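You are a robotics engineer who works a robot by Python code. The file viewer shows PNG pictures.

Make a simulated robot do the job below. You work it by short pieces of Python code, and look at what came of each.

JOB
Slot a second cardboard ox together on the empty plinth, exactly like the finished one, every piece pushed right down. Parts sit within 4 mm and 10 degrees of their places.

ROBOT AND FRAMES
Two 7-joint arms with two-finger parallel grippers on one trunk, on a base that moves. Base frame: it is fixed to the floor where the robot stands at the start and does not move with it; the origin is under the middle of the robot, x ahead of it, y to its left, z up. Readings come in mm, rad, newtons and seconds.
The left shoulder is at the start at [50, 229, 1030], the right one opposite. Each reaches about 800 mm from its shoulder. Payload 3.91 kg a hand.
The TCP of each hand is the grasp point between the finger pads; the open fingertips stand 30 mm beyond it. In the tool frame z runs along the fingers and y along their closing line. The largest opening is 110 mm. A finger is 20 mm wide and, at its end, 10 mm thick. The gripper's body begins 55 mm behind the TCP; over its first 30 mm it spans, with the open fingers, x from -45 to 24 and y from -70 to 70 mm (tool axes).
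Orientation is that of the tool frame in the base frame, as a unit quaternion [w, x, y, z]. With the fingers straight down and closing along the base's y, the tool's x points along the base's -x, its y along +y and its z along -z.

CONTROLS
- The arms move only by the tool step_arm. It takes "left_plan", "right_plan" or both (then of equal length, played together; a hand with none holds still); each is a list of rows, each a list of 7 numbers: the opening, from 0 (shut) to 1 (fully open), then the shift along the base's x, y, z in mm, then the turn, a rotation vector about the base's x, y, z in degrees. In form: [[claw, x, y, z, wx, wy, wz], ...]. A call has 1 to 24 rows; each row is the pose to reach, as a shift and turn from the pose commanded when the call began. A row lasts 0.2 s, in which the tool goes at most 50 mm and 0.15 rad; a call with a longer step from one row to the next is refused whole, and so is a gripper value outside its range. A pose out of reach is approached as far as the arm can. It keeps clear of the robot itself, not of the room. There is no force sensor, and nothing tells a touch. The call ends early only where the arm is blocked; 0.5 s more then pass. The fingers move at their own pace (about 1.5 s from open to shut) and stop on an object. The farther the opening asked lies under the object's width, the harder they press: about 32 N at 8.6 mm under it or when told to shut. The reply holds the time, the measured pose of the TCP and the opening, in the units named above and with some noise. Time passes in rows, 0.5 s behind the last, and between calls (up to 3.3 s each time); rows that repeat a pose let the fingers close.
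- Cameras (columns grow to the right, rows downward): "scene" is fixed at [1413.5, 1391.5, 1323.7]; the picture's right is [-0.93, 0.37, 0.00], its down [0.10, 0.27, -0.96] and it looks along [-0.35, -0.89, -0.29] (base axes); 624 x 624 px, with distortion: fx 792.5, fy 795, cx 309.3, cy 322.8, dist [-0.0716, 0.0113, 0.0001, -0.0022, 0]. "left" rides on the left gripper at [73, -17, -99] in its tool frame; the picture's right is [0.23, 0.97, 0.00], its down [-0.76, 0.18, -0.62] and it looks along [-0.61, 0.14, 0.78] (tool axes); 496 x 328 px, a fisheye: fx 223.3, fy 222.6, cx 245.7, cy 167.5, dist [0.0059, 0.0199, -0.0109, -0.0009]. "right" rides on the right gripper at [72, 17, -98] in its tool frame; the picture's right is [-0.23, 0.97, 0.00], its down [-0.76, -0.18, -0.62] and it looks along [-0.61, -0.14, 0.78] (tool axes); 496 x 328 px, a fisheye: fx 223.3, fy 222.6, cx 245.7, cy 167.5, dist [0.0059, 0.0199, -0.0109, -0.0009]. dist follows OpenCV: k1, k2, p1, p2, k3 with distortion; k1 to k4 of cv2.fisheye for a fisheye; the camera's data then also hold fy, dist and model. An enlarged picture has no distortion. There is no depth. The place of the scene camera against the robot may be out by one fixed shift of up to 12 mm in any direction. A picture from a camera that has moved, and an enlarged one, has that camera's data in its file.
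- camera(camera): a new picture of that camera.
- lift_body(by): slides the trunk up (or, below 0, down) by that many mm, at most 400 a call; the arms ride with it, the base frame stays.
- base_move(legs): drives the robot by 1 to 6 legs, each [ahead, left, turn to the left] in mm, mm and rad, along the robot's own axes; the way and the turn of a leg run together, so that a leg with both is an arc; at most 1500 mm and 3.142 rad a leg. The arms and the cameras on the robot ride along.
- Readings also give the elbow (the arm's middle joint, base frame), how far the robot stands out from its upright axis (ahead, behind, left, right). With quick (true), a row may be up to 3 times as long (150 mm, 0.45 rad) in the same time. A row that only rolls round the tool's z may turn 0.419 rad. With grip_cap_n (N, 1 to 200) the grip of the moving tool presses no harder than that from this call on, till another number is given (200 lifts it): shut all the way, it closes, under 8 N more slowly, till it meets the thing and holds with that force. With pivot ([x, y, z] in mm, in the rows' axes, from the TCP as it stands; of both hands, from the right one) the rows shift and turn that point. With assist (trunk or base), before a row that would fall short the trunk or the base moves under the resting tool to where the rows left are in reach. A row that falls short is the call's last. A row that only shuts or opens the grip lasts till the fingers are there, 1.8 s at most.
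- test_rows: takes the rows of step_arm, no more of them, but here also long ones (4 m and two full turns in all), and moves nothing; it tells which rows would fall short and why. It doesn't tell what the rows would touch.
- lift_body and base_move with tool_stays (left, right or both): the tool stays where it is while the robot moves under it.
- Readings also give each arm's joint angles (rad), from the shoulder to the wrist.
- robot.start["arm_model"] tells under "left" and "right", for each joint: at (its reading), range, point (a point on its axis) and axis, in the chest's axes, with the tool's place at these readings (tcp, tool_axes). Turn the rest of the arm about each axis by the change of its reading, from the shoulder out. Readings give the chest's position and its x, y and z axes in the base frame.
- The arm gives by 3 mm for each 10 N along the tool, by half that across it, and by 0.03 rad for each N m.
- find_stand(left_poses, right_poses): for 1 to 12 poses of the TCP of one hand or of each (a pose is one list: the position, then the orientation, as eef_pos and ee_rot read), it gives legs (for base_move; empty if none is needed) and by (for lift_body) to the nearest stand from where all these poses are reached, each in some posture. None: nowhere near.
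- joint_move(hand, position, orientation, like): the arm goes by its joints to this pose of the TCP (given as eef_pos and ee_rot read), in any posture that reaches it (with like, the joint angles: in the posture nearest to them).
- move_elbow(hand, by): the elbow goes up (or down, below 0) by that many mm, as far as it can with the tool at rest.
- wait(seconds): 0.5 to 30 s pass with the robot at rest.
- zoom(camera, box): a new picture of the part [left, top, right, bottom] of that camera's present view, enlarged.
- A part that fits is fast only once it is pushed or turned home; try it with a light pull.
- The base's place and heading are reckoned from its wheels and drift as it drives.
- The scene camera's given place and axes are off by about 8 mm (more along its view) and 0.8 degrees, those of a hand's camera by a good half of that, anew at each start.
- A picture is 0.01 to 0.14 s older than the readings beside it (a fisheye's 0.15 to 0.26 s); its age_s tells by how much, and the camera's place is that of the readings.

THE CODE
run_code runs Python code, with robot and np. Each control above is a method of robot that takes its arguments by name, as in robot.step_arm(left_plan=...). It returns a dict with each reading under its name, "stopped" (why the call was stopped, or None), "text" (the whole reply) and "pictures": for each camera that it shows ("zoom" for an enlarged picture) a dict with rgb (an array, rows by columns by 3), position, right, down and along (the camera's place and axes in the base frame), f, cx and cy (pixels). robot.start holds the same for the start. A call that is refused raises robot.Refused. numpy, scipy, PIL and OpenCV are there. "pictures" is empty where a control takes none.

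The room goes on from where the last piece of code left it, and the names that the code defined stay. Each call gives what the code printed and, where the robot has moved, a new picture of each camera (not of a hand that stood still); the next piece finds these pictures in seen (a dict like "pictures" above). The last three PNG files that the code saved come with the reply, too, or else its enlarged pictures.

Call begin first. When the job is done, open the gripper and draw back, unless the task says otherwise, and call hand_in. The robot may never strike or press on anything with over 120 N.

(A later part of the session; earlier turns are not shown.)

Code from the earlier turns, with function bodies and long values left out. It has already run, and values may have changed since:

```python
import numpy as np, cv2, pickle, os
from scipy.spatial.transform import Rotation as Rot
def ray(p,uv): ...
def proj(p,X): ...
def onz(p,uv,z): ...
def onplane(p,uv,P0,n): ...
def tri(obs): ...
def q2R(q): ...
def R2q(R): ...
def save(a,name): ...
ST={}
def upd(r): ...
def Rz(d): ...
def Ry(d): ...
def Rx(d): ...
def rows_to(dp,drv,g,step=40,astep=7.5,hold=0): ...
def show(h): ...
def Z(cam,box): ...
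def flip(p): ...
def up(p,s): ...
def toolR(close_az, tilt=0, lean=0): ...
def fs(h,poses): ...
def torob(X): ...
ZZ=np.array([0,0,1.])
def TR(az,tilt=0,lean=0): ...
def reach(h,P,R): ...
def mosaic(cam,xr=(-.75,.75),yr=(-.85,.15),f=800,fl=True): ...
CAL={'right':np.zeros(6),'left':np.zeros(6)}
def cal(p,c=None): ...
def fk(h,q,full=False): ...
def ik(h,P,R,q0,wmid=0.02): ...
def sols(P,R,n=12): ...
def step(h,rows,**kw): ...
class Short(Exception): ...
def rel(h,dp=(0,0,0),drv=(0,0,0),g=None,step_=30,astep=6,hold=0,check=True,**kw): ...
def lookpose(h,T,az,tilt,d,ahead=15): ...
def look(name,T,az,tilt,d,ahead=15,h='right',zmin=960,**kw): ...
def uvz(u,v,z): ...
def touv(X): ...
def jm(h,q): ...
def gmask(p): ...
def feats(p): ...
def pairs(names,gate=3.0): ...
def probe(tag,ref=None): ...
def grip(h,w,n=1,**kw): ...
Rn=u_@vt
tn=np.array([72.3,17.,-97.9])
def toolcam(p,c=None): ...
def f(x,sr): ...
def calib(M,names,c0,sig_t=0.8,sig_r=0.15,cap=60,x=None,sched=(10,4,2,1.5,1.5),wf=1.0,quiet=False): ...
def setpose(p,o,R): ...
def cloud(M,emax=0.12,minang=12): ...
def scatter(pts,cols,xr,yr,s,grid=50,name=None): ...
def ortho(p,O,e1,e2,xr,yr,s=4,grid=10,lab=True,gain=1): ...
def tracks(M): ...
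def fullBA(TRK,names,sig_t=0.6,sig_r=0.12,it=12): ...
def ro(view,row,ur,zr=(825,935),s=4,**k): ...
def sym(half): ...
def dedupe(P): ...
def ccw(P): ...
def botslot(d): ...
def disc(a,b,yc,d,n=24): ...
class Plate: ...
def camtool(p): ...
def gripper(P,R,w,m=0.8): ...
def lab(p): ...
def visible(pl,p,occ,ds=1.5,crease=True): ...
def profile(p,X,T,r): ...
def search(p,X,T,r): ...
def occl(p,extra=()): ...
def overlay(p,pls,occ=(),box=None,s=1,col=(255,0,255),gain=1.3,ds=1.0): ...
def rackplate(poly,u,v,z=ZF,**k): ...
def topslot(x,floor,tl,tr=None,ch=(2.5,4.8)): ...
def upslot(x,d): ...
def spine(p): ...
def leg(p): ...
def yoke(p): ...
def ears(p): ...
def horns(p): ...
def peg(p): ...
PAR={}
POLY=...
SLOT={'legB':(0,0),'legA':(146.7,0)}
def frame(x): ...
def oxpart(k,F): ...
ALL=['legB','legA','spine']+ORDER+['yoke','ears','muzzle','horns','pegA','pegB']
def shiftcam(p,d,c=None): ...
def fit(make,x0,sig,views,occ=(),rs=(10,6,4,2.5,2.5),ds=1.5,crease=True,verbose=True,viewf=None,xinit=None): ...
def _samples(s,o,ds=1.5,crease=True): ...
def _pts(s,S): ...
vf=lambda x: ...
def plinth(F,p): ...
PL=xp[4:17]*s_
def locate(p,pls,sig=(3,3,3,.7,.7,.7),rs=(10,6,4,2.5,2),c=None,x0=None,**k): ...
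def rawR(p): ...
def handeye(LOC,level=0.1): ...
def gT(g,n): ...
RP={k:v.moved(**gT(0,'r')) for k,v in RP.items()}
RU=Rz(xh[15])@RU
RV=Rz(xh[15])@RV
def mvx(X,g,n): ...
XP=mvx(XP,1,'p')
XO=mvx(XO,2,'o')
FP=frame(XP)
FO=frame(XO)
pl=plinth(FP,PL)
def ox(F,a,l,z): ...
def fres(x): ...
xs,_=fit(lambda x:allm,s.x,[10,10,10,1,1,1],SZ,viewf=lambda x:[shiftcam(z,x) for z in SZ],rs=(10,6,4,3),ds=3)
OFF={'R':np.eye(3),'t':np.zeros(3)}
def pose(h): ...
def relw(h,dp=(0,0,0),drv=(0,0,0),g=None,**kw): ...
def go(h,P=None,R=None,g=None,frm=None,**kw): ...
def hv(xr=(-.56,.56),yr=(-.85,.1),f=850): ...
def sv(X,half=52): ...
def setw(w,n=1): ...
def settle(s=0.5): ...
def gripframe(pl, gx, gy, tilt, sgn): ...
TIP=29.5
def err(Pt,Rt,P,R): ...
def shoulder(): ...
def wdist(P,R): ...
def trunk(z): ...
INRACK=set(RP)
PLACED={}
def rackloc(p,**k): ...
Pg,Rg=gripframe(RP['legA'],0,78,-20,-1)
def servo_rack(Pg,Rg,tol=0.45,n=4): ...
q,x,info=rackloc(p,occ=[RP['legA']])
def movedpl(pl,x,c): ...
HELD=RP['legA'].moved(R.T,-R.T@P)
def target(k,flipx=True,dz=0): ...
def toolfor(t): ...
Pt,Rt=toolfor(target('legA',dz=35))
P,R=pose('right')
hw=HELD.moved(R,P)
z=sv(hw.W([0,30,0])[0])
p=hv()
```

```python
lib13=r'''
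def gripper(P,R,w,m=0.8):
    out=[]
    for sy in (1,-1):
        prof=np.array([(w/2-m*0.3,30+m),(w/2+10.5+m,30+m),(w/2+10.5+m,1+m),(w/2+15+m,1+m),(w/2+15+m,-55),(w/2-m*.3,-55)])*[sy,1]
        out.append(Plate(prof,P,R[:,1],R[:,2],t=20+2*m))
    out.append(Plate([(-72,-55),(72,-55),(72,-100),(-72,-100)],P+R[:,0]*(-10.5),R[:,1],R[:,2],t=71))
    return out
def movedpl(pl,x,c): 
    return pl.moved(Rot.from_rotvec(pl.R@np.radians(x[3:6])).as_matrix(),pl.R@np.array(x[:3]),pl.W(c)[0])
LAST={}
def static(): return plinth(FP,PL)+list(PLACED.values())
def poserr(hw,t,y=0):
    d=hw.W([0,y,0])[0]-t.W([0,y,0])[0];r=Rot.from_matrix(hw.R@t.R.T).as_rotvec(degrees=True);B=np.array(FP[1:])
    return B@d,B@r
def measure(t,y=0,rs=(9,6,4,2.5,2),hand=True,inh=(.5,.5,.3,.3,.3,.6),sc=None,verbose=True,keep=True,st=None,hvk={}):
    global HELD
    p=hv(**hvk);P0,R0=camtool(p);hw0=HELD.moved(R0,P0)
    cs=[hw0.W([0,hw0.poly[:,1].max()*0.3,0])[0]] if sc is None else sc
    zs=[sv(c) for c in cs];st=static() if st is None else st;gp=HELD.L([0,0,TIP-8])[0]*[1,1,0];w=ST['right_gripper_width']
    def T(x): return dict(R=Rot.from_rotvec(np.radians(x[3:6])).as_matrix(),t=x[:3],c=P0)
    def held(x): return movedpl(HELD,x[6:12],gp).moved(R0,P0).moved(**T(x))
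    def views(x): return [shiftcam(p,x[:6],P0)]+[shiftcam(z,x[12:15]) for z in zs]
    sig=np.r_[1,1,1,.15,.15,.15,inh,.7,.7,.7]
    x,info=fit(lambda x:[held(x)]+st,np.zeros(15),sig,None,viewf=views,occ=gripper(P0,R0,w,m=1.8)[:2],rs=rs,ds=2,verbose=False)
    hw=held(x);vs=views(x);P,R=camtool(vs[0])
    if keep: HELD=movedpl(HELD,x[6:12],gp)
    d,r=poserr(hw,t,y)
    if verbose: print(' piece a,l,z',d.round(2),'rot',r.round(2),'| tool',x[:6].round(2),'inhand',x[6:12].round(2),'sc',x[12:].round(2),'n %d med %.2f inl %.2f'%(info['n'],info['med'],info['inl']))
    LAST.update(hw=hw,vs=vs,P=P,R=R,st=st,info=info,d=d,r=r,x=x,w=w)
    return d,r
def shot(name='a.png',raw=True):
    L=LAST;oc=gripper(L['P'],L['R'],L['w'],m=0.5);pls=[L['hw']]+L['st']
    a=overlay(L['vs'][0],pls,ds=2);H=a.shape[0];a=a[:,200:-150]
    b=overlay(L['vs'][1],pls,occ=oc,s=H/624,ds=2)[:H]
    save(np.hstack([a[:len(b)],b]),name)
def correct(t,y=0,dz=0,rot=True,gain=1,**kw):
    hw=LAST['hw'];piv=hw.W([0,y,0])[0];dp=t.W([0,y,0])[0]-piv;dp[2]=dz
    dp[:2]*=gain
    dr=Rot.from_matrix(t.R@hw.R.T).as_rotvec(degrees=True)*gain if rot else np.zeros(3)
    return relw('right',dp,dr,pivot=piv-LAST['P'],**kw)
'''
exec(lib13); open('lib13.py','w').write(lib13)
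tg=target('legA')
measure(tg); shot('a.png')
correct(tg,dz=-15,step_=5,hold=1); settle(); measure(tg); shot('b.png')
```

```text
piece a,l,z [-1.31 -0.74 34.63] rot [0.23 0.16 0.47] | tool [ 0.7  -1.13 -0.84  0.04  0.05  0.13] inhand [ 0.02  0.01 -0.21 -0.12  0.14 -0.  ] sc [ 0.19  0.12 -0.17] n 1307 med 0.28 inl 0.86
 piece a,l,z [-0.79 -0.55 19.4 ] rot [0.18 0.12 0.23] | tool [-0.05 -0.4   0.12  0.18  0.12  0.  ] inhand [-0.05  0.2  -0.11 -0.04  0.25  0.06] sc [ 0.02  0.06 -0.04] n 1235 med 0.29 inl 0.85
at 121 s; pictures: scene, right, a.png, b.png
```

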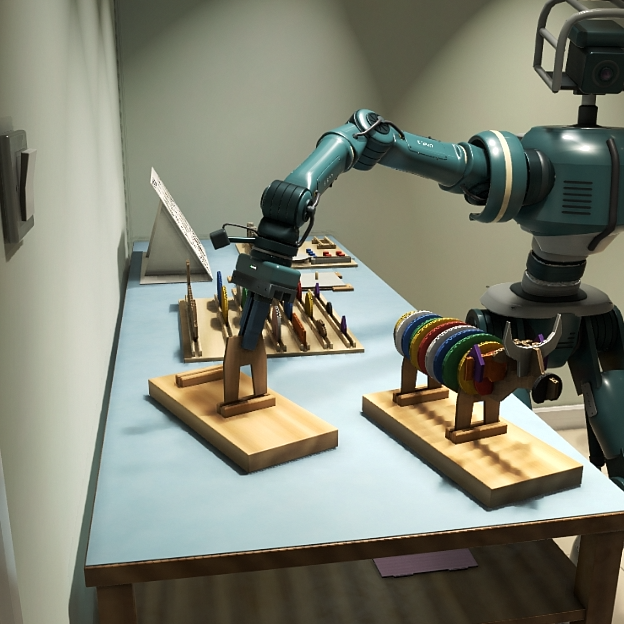

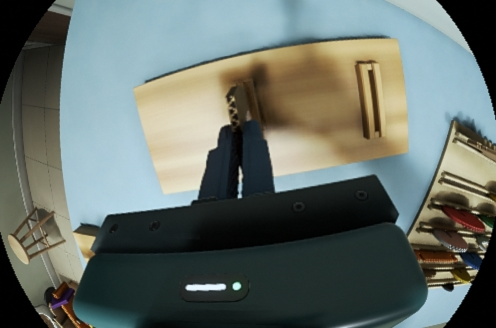

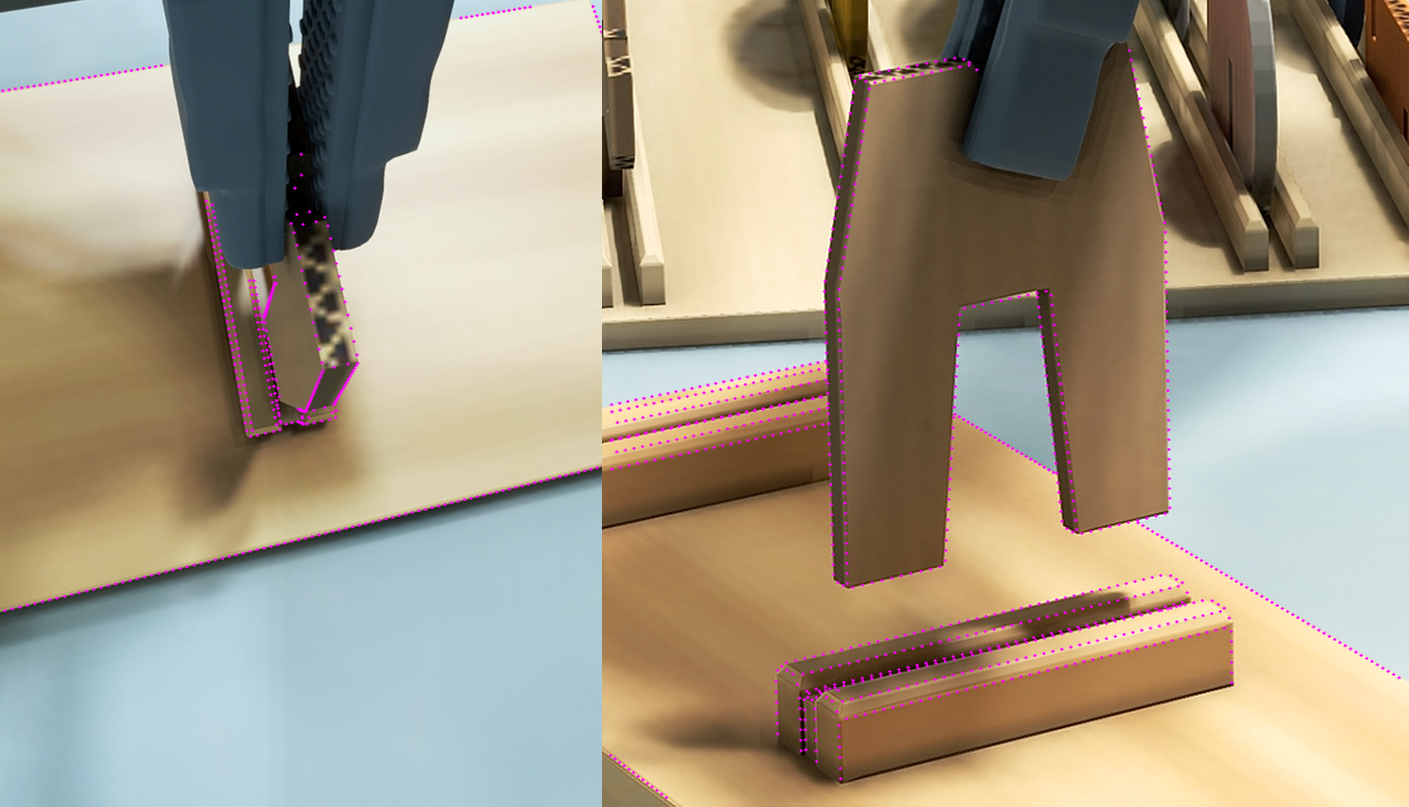

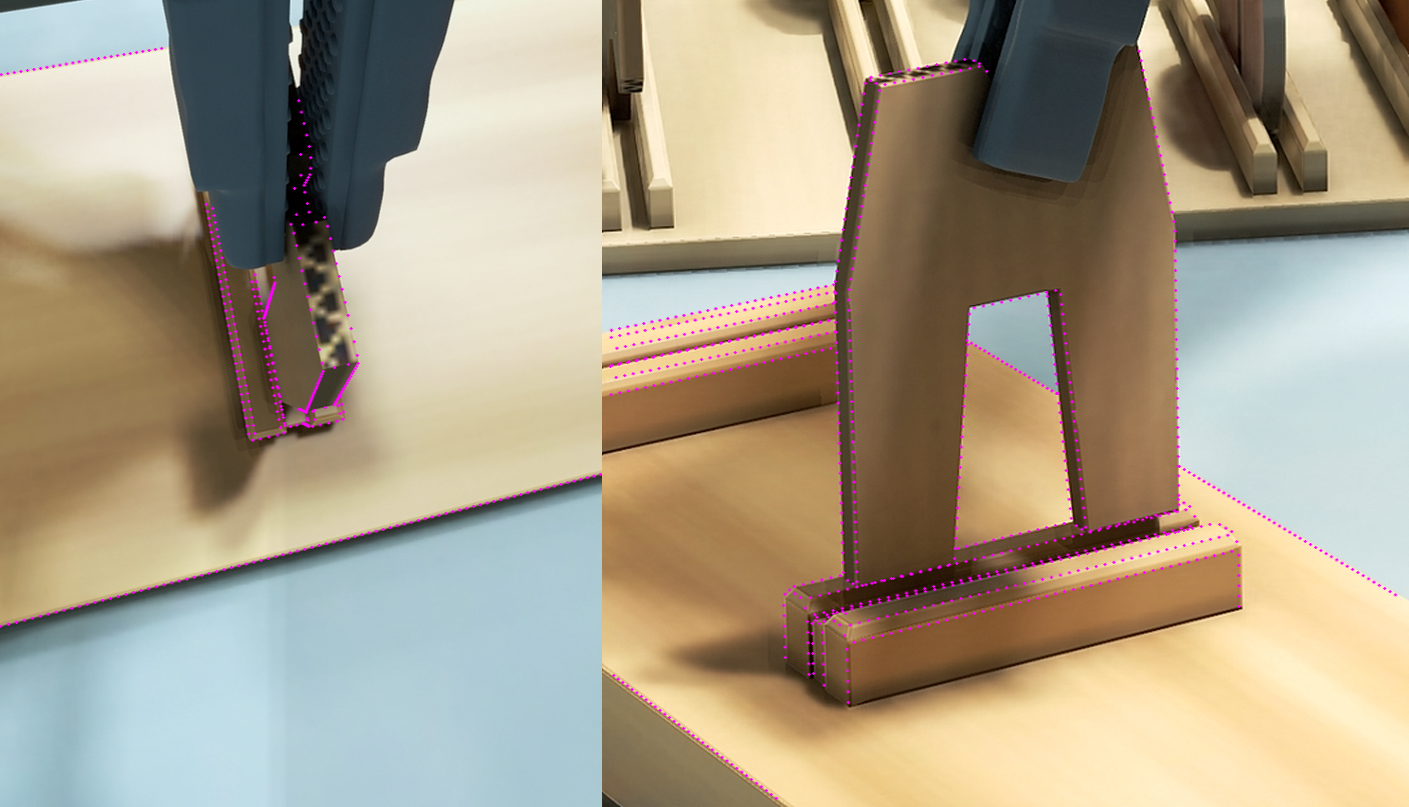

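```python
correct(tg,dz=-2,rot=False,hold=1); settle(); d,r=measure(tg,rs=(6,4,2.5,2))
for i in range(2):
    if abs(d[1])<0.2 and abs(d[0])<0.4: break
    correct(tg,dz=-1,rot=False,gain=0.7,hold=1); settle(); d,r=measure(tg,rs=(6,4,2.5,2))
shot('b.png')
```

```text
piece a,l,z [-0.12 -0.08 17.5 ] rot [0.12 0.19 0.34] | tool [ 0.07 -1.06 -0.09  0.09  0.07 -0.01] inhand [ 0.1   0.06 -0.04 -0.01  0.1  -0.04] sc [ 0.06  0.03 -0.06] n 1210 med 0.29 inl 0.85
at 122 s; pictures: scene, b.png
```

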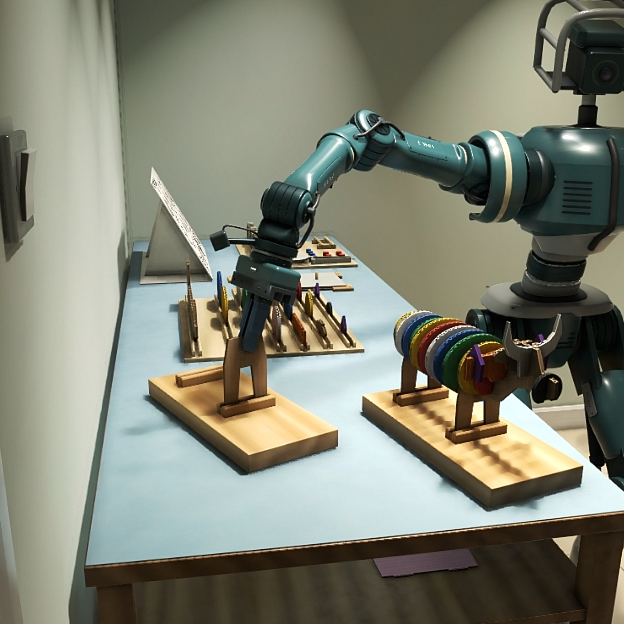

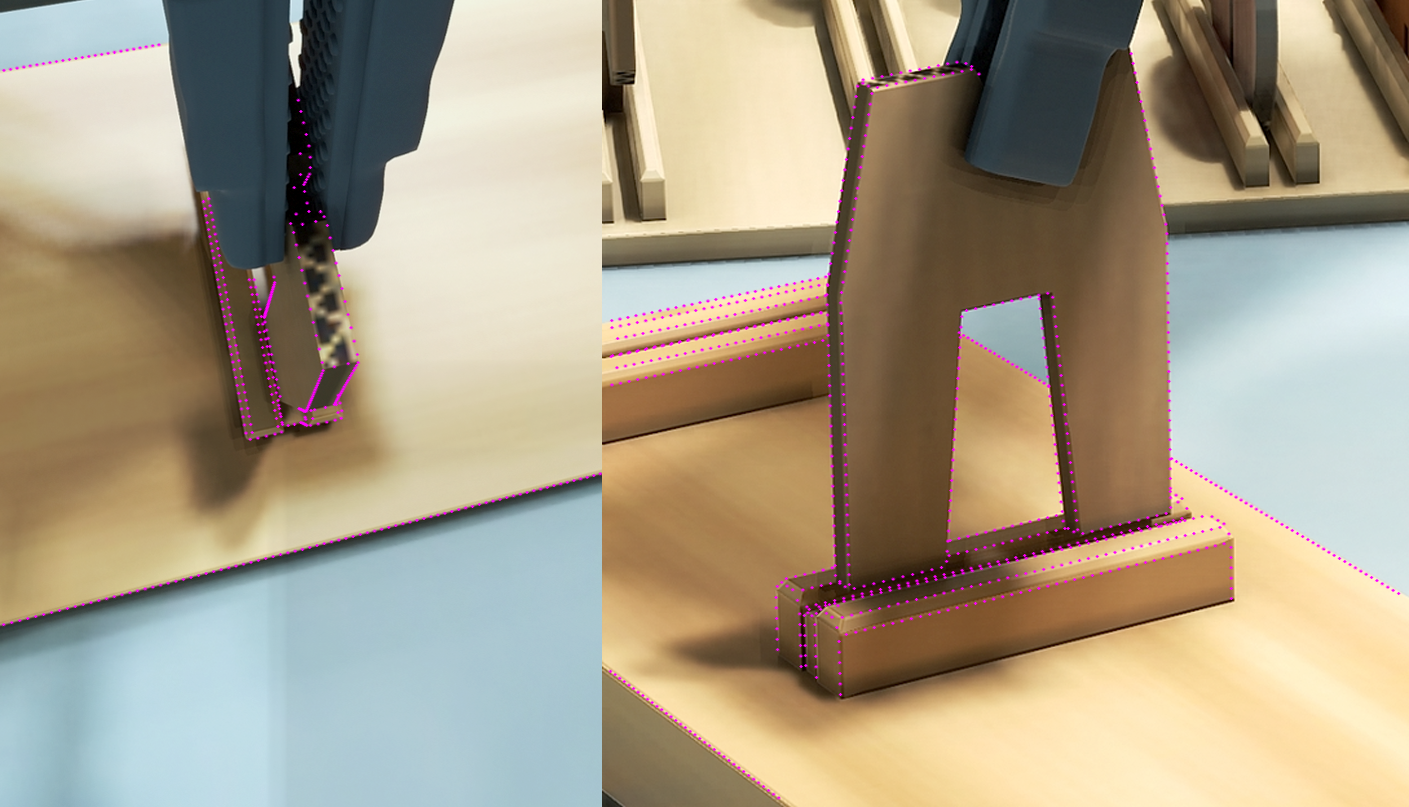

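```python
correct(tg,dz=-7.5,rot=False,step_=1.5,hold=1); settle(); d,r=measure(tg,rs=(8,6,4,2.5,2)); shot('b.png')
```

```text
piece a,l,z [ 0.38  0.67 12.59] rot [-0.06 -0.23  0.41] | tool [ 0.19  0.01 -0.54  0.    0.11 -0.03] inhand [-0.07  0.24 -0.14  0.01  0.08  0.  ] sc [ 0.01  0.01 -0.03] n 1152 med 0.28 inl 0.86
at 124 s; pictures: scene, right, b.png
```

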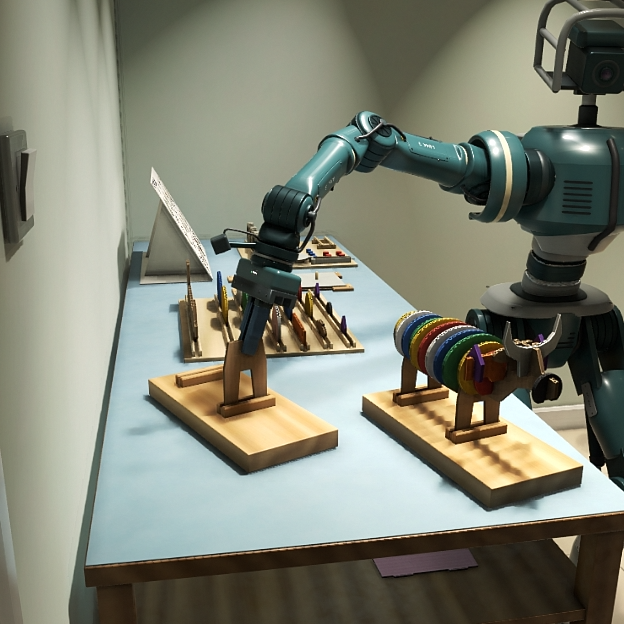

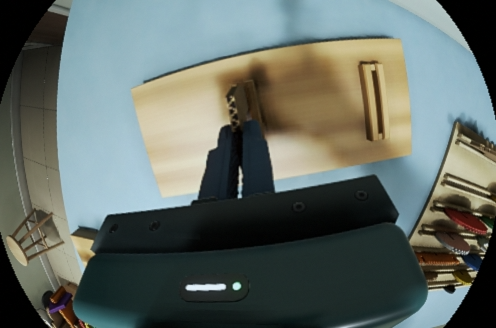

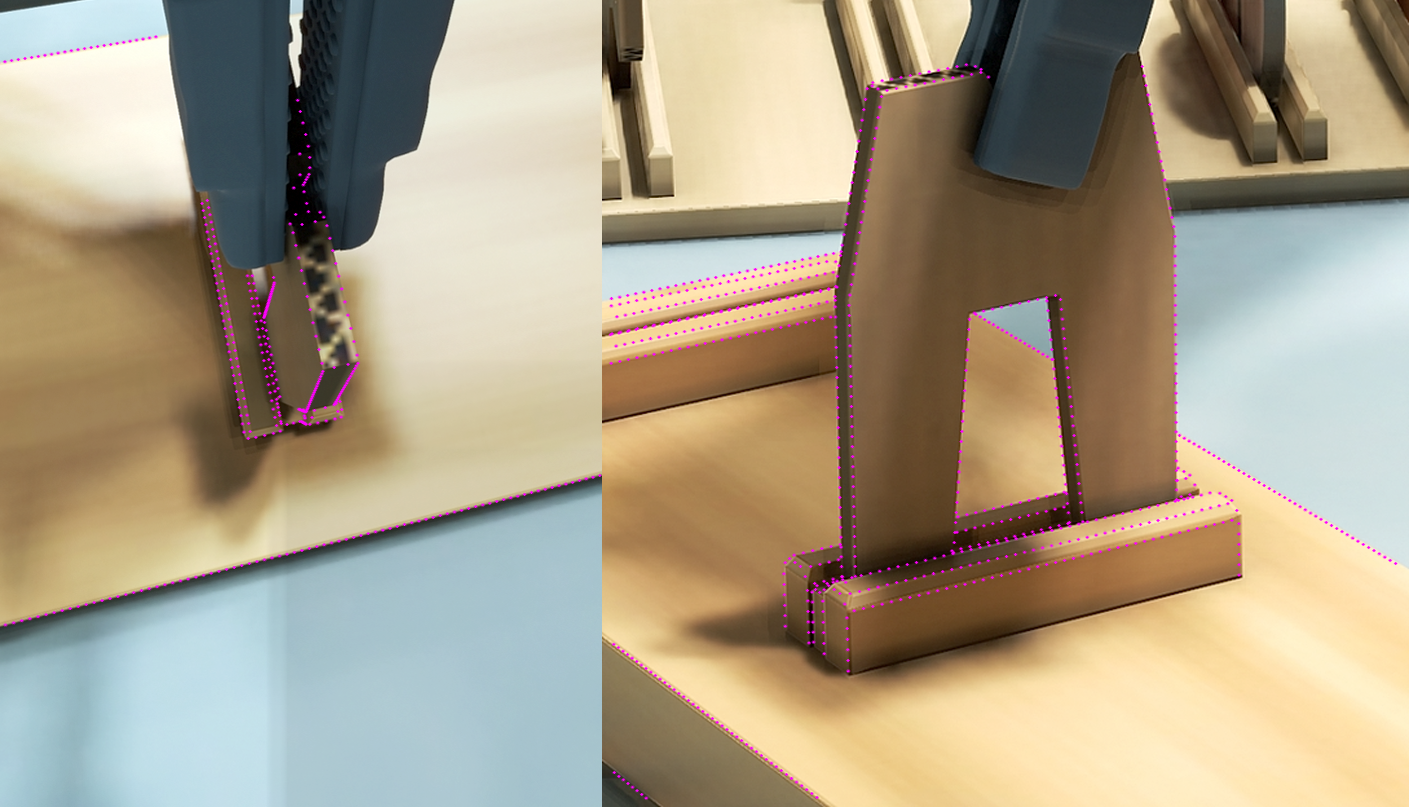

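```python
A_,L_=FP[1],FP[2]
piv=LAST['hw'].O-LAST['P']
relw('right',ZZ*1.6,[0,0,-0.3],pivot=piv,hold=1)
relw('right',-L_*1.0-A_*0.4,step_=0.3,hold=1); settle(); d,r=measure(tg,rs=(6,4,2.5,2))
```

```text
piece a,l,z [ 0.23  0.32 12.59] rot [-0.21 -0.26  0.1 ] | tool [ 0.16 -0.51 -1.02  0.04  0.09 -0.08] inhand [ 0.06  0.1  -0.    0.09  0.09 -0.03] sc [ 0.05  0.02 -0.02] n 1176 med 0.28 inl 0.84
at 126 s; pictures: scene, 445_zoom.png, 446_zoom.png, 447_zoom.png
```

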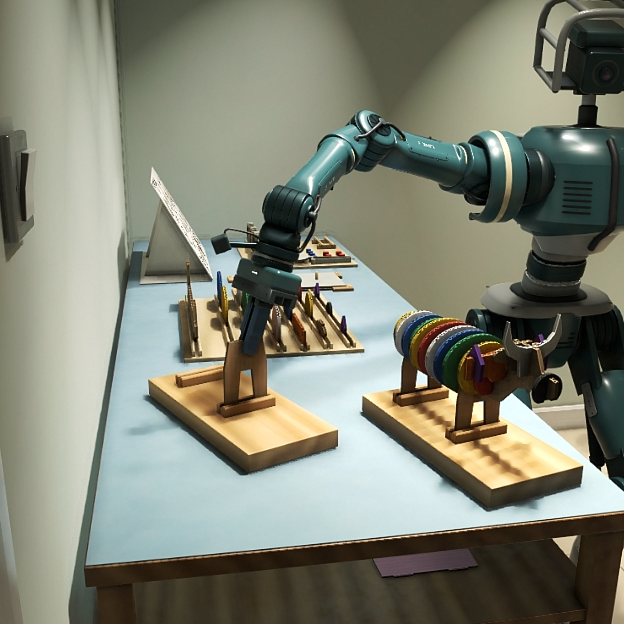

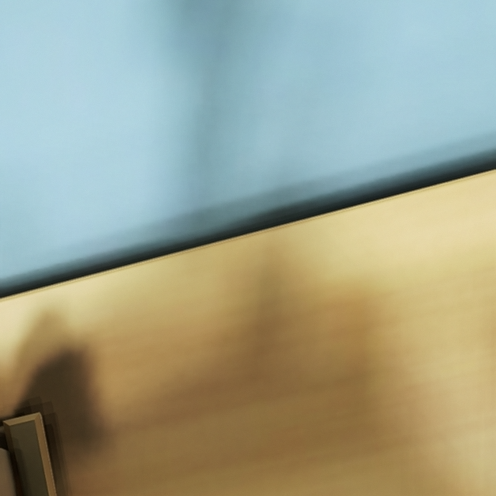

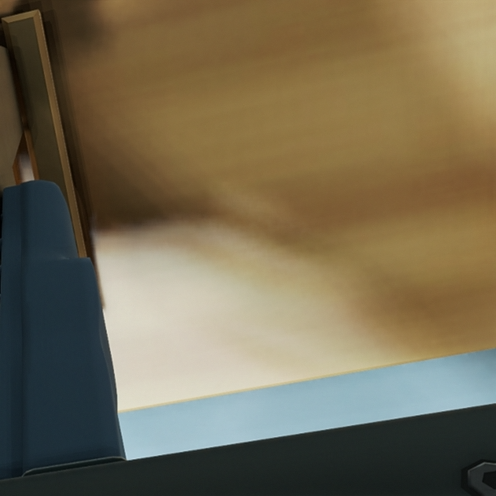

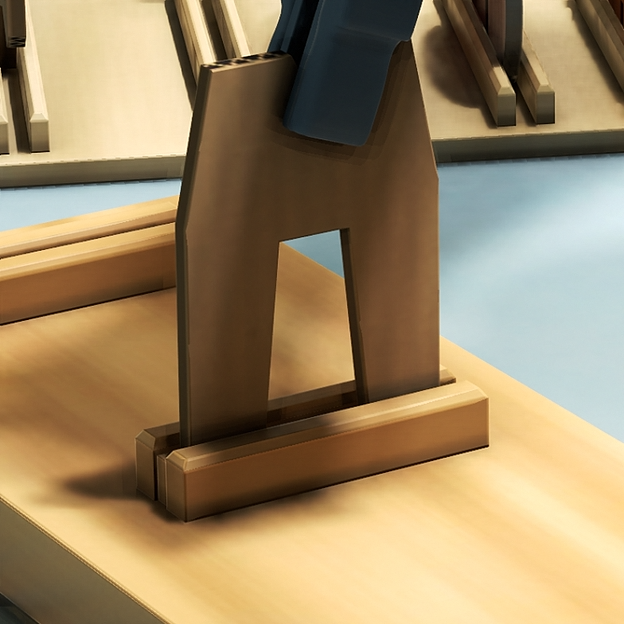

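```python
for i in range(3):
    relw('right',-L_*0.5-A_*0.1,step_=0.25,hold=1); settle(); d,r=measure(tg,rs=(6,4,2.5,2))
    if d[2]<12.1 or d[1]<-0.4: break
shot('b.png')
```

```text
piece a,l,z [ 0.14 -0.66 11.99] rot [ 0.25 -0.26  0.18] | tool [-0.06 -0.64 -0.58  0.02  0.11  0.02] inhand [ 0.01 -0.05  0.01 -0.07  0.03 -0.02] sc [ 0.05  0.04 -0.01] n 1162 med 0.31 inl 0.85
at 127 s; pictures: scene, b.png
```

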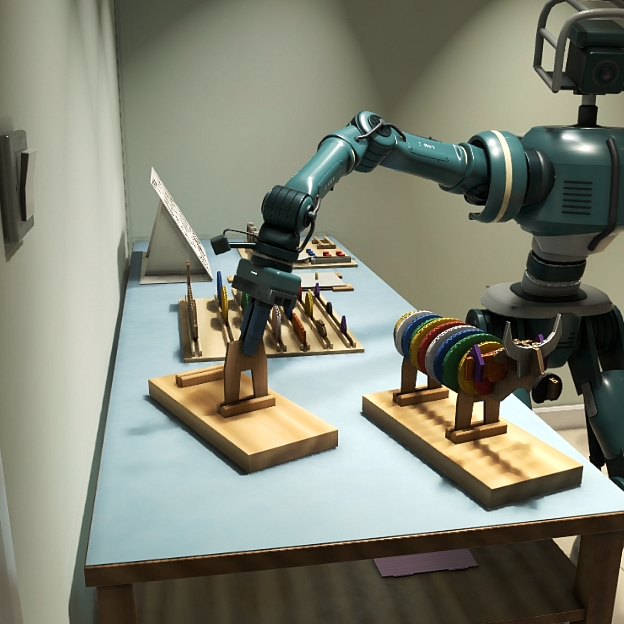

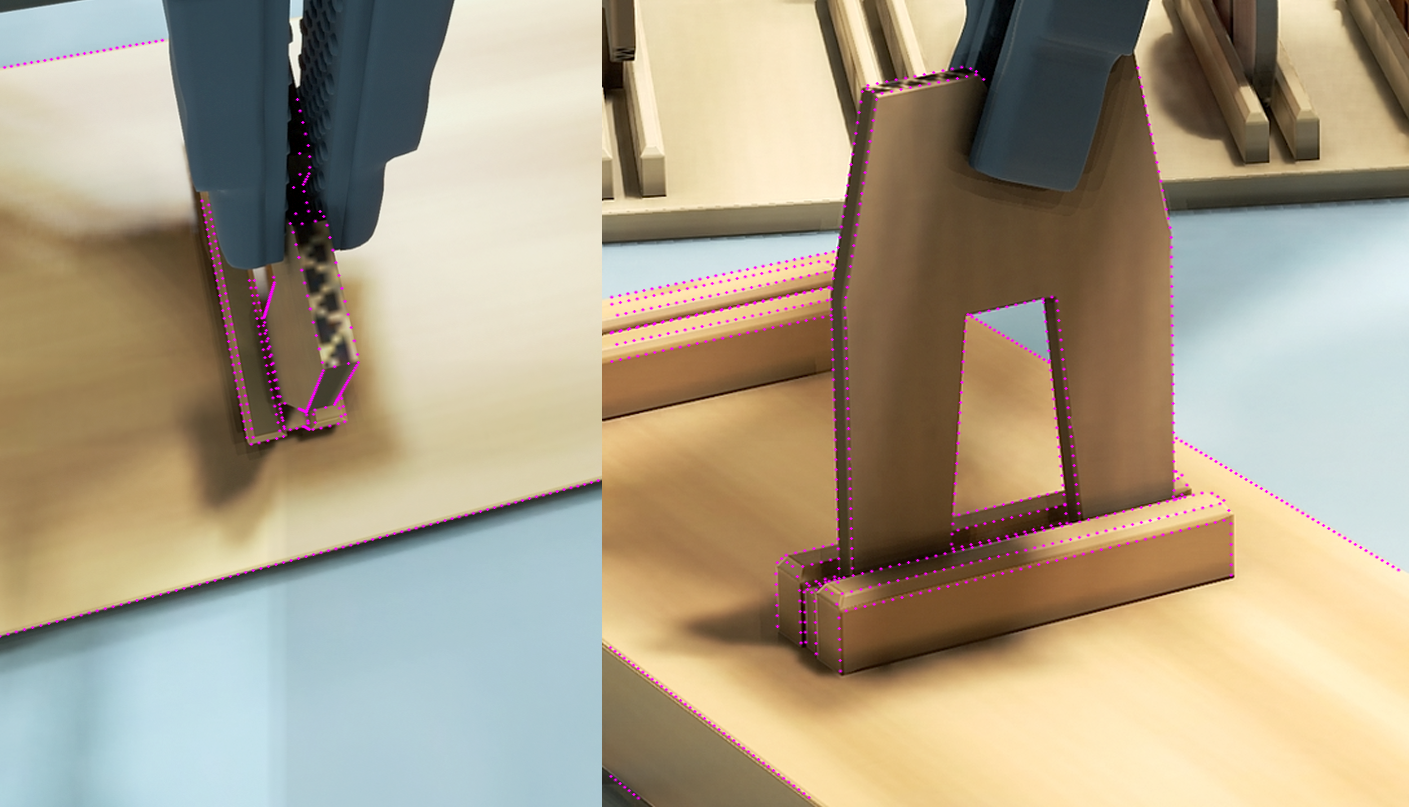

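```python
relw('right',-ZZ*4+L_*0.3,step_=1,hold=1); settle(); d,r=measure(tg,rs=(8,6,4,2.5,2))
if d[2]<10:
    correct(tg,dz=-(d[2]-3),rot=False,gain=0.6,step_=1.5,hold=1); settle(); d,r=measure(tg,rs=(8,6,4,2.5,2))
shot('b.png')
```

```text
piece a,l,z [ 0.16 -0.1   8.38] rot [ 0.16 -0.38  0.26] | tool [ 0.51 -0.16 -0.5  -0.09 -0.03  0.06] inhand [-0.05 -0.07  0.01  0.05  0.01  0.06] sc [ 0.05 -0.07 -0.07] n 1154 med 0.30 inl 0.85
 piece a,l,z [ 0.2  -0.41  2.78] rot [0.18 0.04 0.31] | tool [-0.58  0.   -1.27 -0.07  0.07 -0.05] inhand [-0.    0.11 -0.03 -0.04  0.03  0.02] sc [ 0.01  0.05 -0.02] n 1076 med 0.25 inl 0.88
at 131 s; pictures: scene, right, b.png
```

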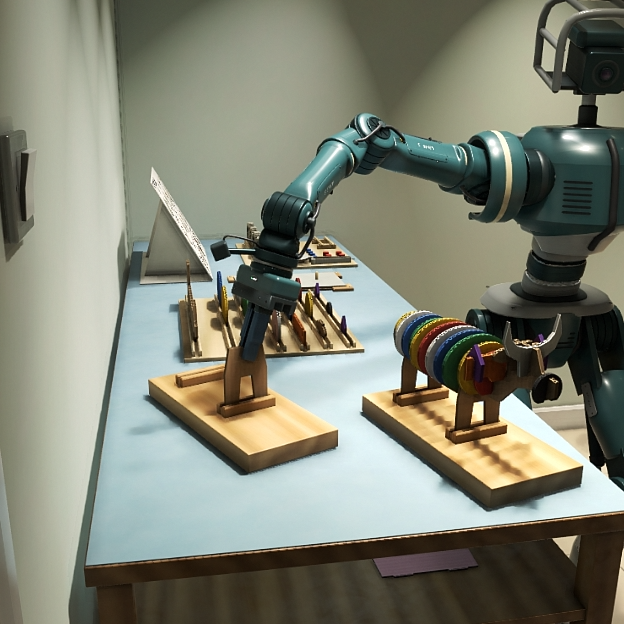

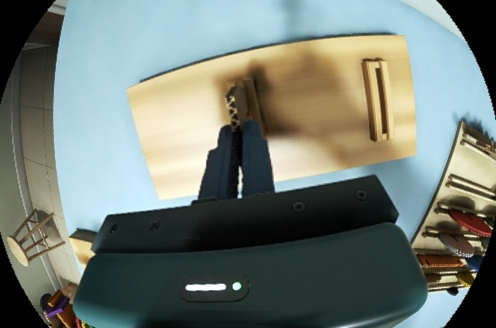

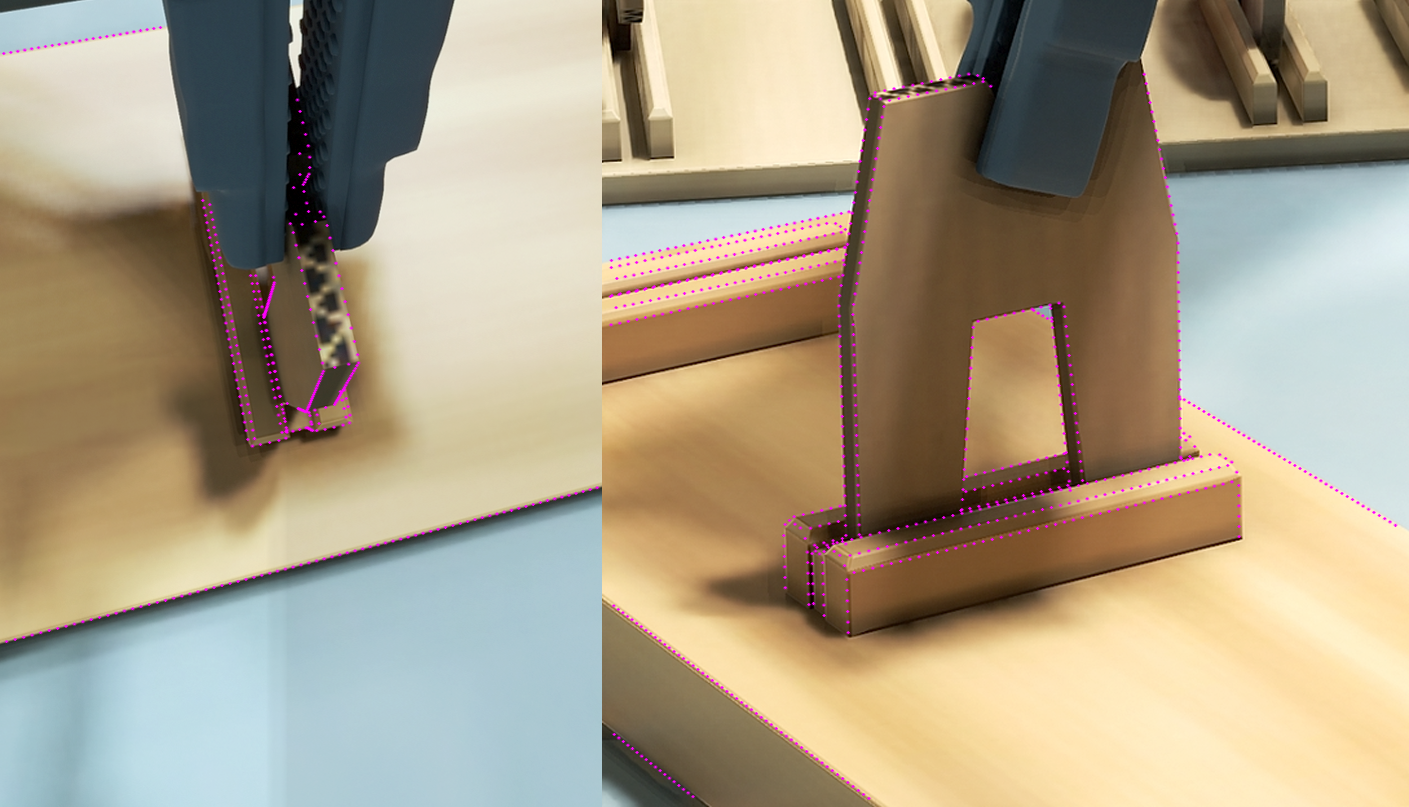

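```python
for dz in (3.5,2.5):
    relw('right',-ZZ*dz,step_=1,hold=1); settle(); d,r=measure(tg,rs=(6,4,2.5,2))
shot('b.png')
```

```text
piece a,l,z [ 0.22 -0.38  0.72] rot [ 0.06 -0.11  0.22] | tool [-0.22 -0.66  0.19 -0.1   0.08 -0.11] inhand [ 0.05 -0.02  0.   -0.02 -0.02 -0.06] sc [ 0.05  0.06 -0.01] n 1098 med 0.25 inl 0.86
 piece a,l,z [ 0.23 -0.41  0.73] rot [ 0.02 -0.14  0.24] | tool [-0.28 -0.7   0.24 -0.1   0.07 -0.11] inhand [-0.02 -0.02  0.    0.01  0.03  0.02] sc [ 0.05  0.05 -0.01] n 1088 med 0.25 inl 0.86
at 134 s; pictures: scene, b.png
```

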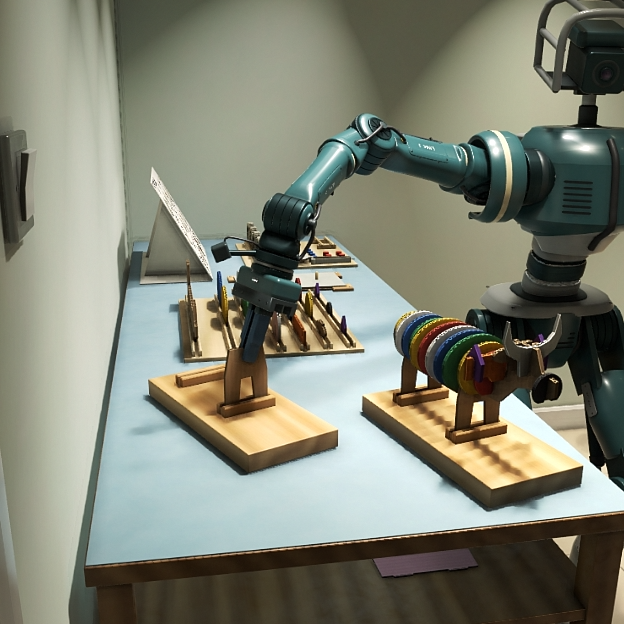

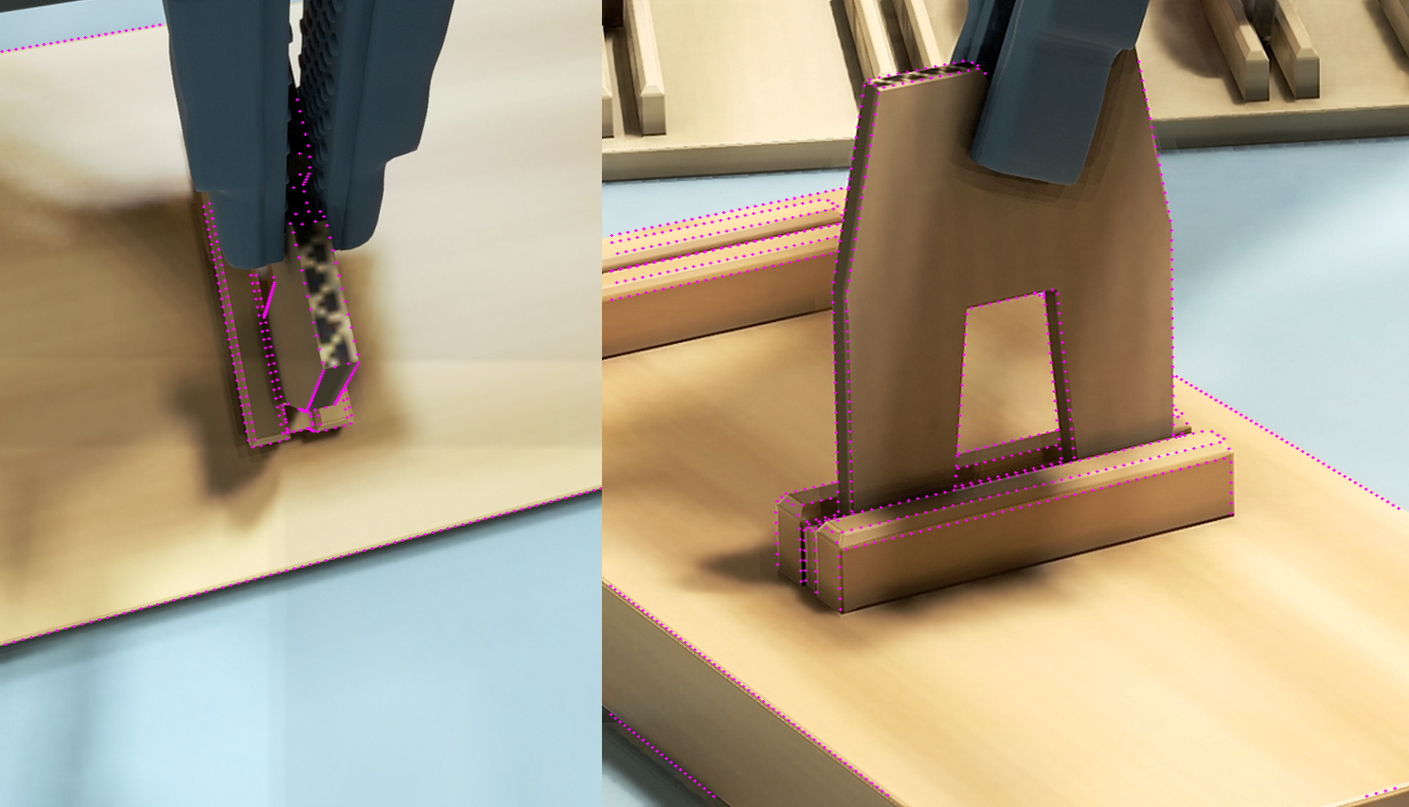

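```python
zf=sv(ox(FO,146.7,0,40))
plf=plinth(FO,PL);rest=[oxpart(k,FO) for k in ALL if k!='legA']
x,_=fit(lambda x:[movedpl(oxpart('legA',FO),[x[3],x[4],0,0,0,0],[0,0,0])]+plf,np.zeros(5),[1,1,1,1,2],None,viewf=lambda x:[shiftcam(zf,x[:3])],occ=rest,rs=(8,5,3,2))
relw('right',ZZ*6.5,step_=1,hold=1); settle(); d,r=measure(tg,rs=(8,6,4,2.5,2))
save(overlay(shiftcam(zf,x[:3]),[movedpl(oxpart('legA',FO),[x[3],x[4],0,0,0,0],[0,0,0])]+plf,occ=rest),'a.png')
```

```text
fit [-0.27 -0.89 -0.1   0.05  0.5 ] sd [0.37 0.53 0.27 0.1  0.12] n 650/693 med 0.35 inl 0.81
 piece a,l,z [ 0.25 -0.61  3.31] rot [ 0.21 -0.04  0.22] | tool [ 0.01 -0.61 -0.68 -0.07  0.01  0.02] inhand [ 0.01  0.03 -0.   -0.03 -0.01 -0.01] sc [ 0.04 -0.   -0.06] n 1106 med 0.26 inl 0.86
at 136 s; pictures: scene, a.png
```

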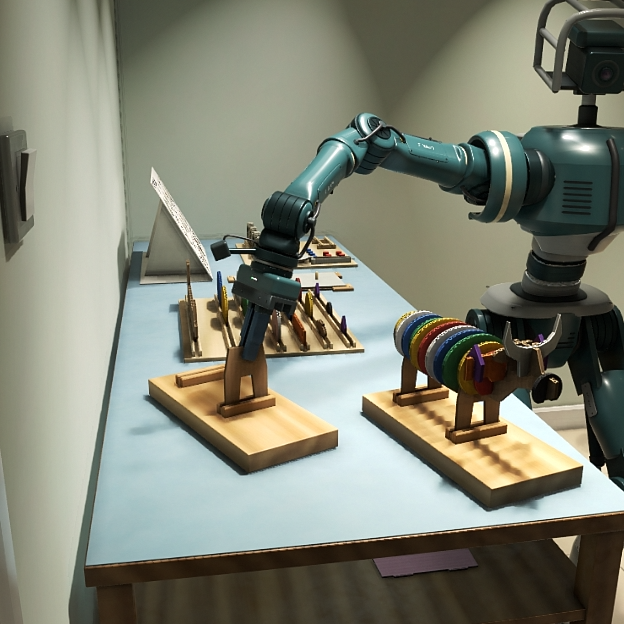

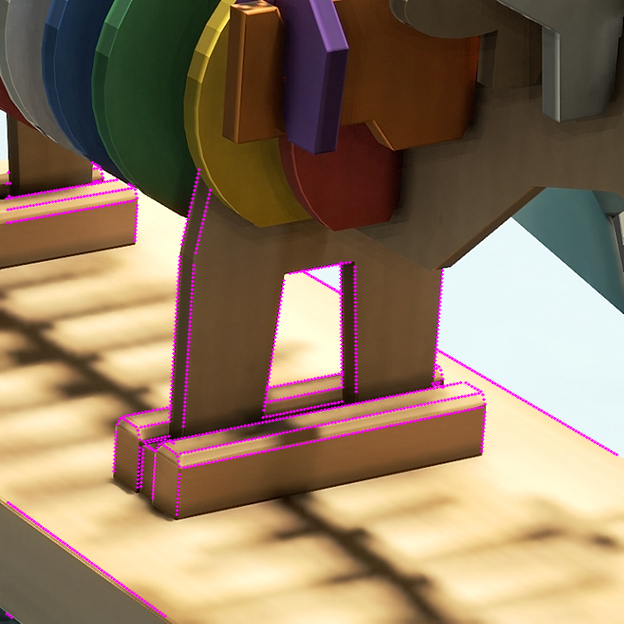

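```python
relw('right',-ZZ*5.5+L_*0.3,step_=1,hold=1); settle(); d,r=measure(tg,rs=(8,6,4,2.5,2))
relw('right',ZZ*2.3,step_=1,hold=1)
setw(14); settle()
relw('right',ZZ*30,step_=6); settle()
def checkpart(k,pl0,others,sig=(1,1.5,1,1,2,1),rs=(8,5,3,2),sc=None,hvk={},img='a.png'):
    p=hv(**hvk);P0,R0=camtool(p);zs=[sv(c) for c in (sc or [pl0.W([0,pl0.poly[:,1].max()*.45,0])[0]])]
    mk=lambda x:movedpl(pl0,x[6:12],[0,0,0])
    views=lambda x:[shiftcam(p,x[:6],P0)]+[shiftcam(z,x[12:15]) for z in zs]
    x,info=fit(lambda x:[mk(x)]+others,np.zeros(15),np.r_[1,1,1,.15,.15,.15,sig,.7,.7,.7],None,viewf=views,occ=gripper(P0,R0,p['w'],m=1.8),rs=rs,ds=2,verbose=False)
    hw=mk(x);t=oxpart(k,FP)
    if t.e1@hw.e1<0: t=target(k)
    d,r=poserr(hw,t);print(k,'a,l,z',d.round(2),'rot',r.round(2),'n %d med %.2f inl %.2f'%(info['n'],info['med'],info['inl']))
    vs=views(x);P,R=camtool(vs[0]);LAST.update(hw=hw,vs=vs,P=P,R=R,st=others,info=info,d=d,r=r,w=p['w'])
    if img: shot(img)
    return hw
PLACED['legA']=checkpart('legA',target('legA',dz=0.7),static())
```

```text
piece a,l,z [ 0.25 -0.03  0.74] rot [ 0.09 -0.09  0.22] | tool [ 0.27 -0.08 -0.53 -0.01  0.06 -0.02] inhand [-0.02 -0.02  0.01  0.01 -0.02  0.03] sc [ 0.04  0.05 -0.03] n 1078 med 0.25 inl 0.88
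legA a,l,z [ 0.09 -0.17  0.4 ] rot [0.17 0.02 0.01] n 1180 med 0.25 inl 0.89
at 142 s; pictures: scene, right, a.png
```

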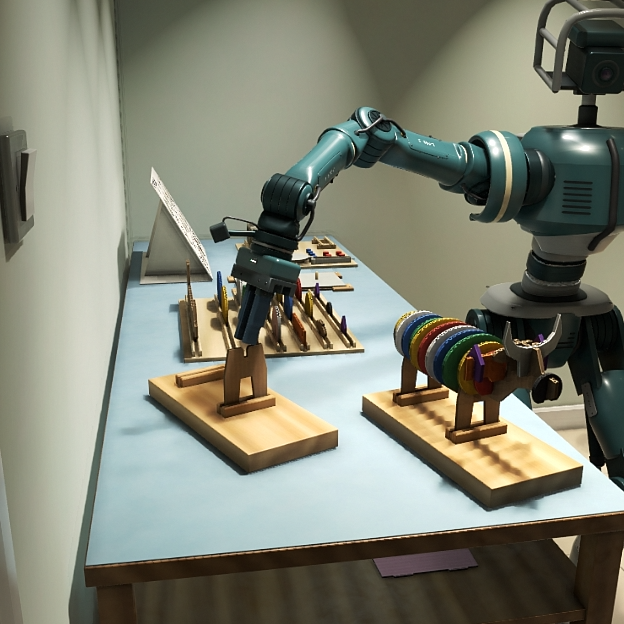

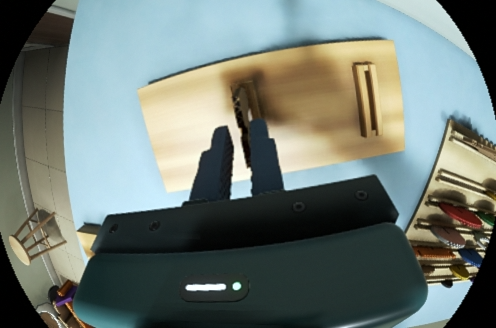

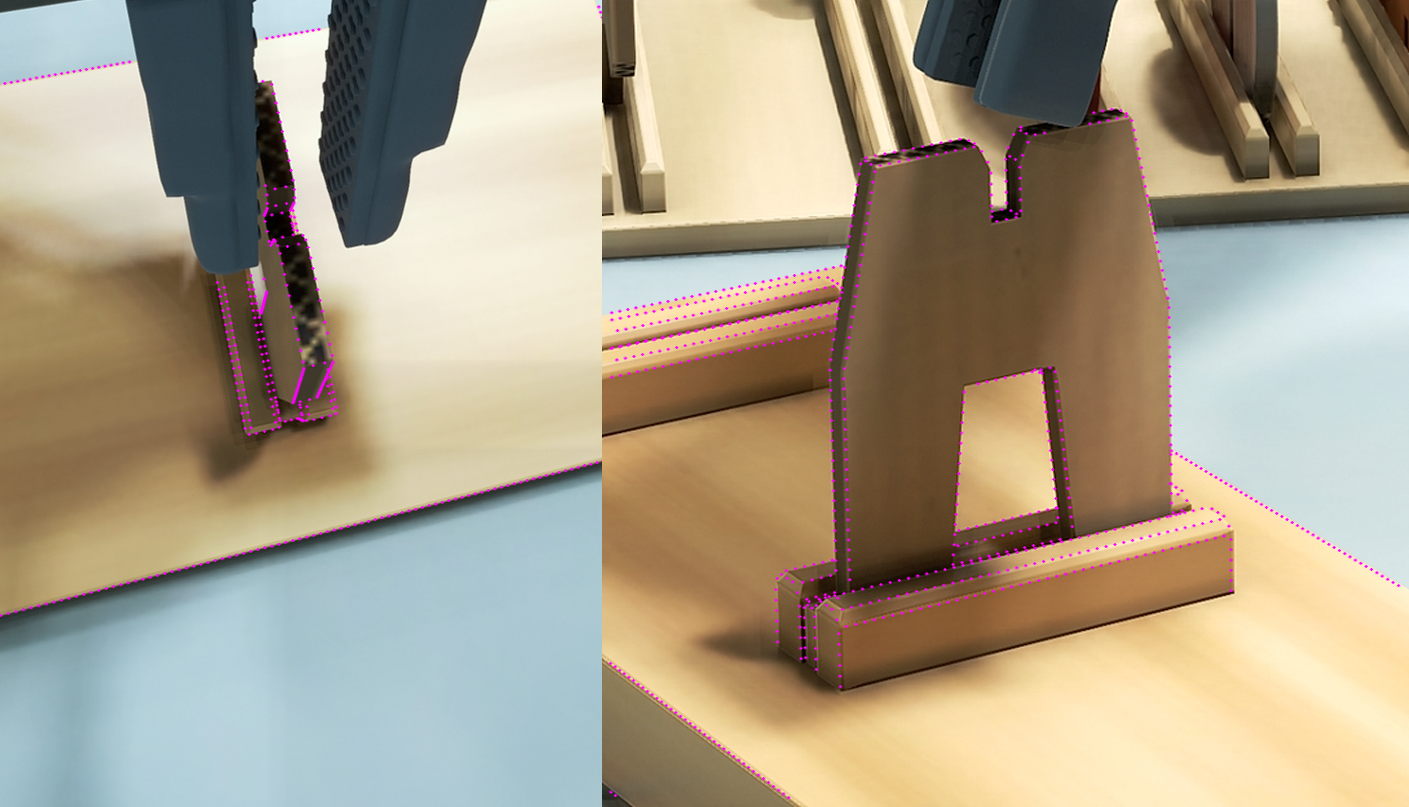

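```python
pickle.dump(dict(CAL=CAL,tn=tn,Rn=Rn,xs=xs,XP=XP,XO=XO,PL=PL,POLY=POLY,SLOT=SLOT,PAR=PAR),open('state.pkl','wb'))
relw('right',ZZ*55); setw(24)
go('right',[1020,130,1050],TR(315,-22))
go('right',uvz(60,980,1030),TR(258.8,-25))
def drive(d,left=0,turn=0):
    r=upd(robot.base_move(legs=[[float(d),float(left),float(turn)]])); print('drive',r['stopped'],ST['robot x, y, heading'],touv(shoulder()))
    if r['stopped']: raise Short(r['stopped'])
def reloc(pls,rs=(24,16,10,6,4,2.5,2),img='a.png'):
    settle();p=hv(xr=(-.75,.75),f=700);P0,R0=camtool(p)
    q,x,info=locate(p,pls,sig=(5,5,1.5,.15,.15,.7),rs=rs,c=P0,ds=3)
    if img: save(overlay(q,pls,ds=2),img)
    assert info['inl']>0.7
    Ry_=Rz(x[5]);OFF['t']=Ry_@(OFF['t']-P0)+P0+x[:3]*[1,1,0];OFF['R']=Ry_@OFF['R']
    print('shoulder now',touv(shoulder()),'yaw off',np.degrees(np.arctan2(OFF['R'][1,0],OFF['R'][0,0])))
drive(-110,1)
reloc([RP[n] for n in INRACK]); show('right')
```

```text
drive None [241.7, -61.6, 1.376] [  35.112  478.886 1150.22 ]
fit [-0.44  0.78 -0.7   0.06 -0.01 -0.04] sd [0.14 0.18 0.14 0.06 0.05 0.02] n 1068/1117 med 0.31 inl 0.89
shoulder now [  36.191  478.261 1150.195] yaw off -0.04451285462132142
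right [ 952.756 -237.416 1030.6  ] x [-0.173 -0.889  0.424] y [-0.982  0.191  0.001] z [-0.082 -0.416 -0.905] w 24.3 q [ 0.4   2.32 -1.53  1.32 -0.94  1.24  2.04] elb [698.6, -178.4, 1332.6] chest [242.4, -61.9, 1150.2] t 150.6
at 151 s; pictures: scene, right, left, a.png
```

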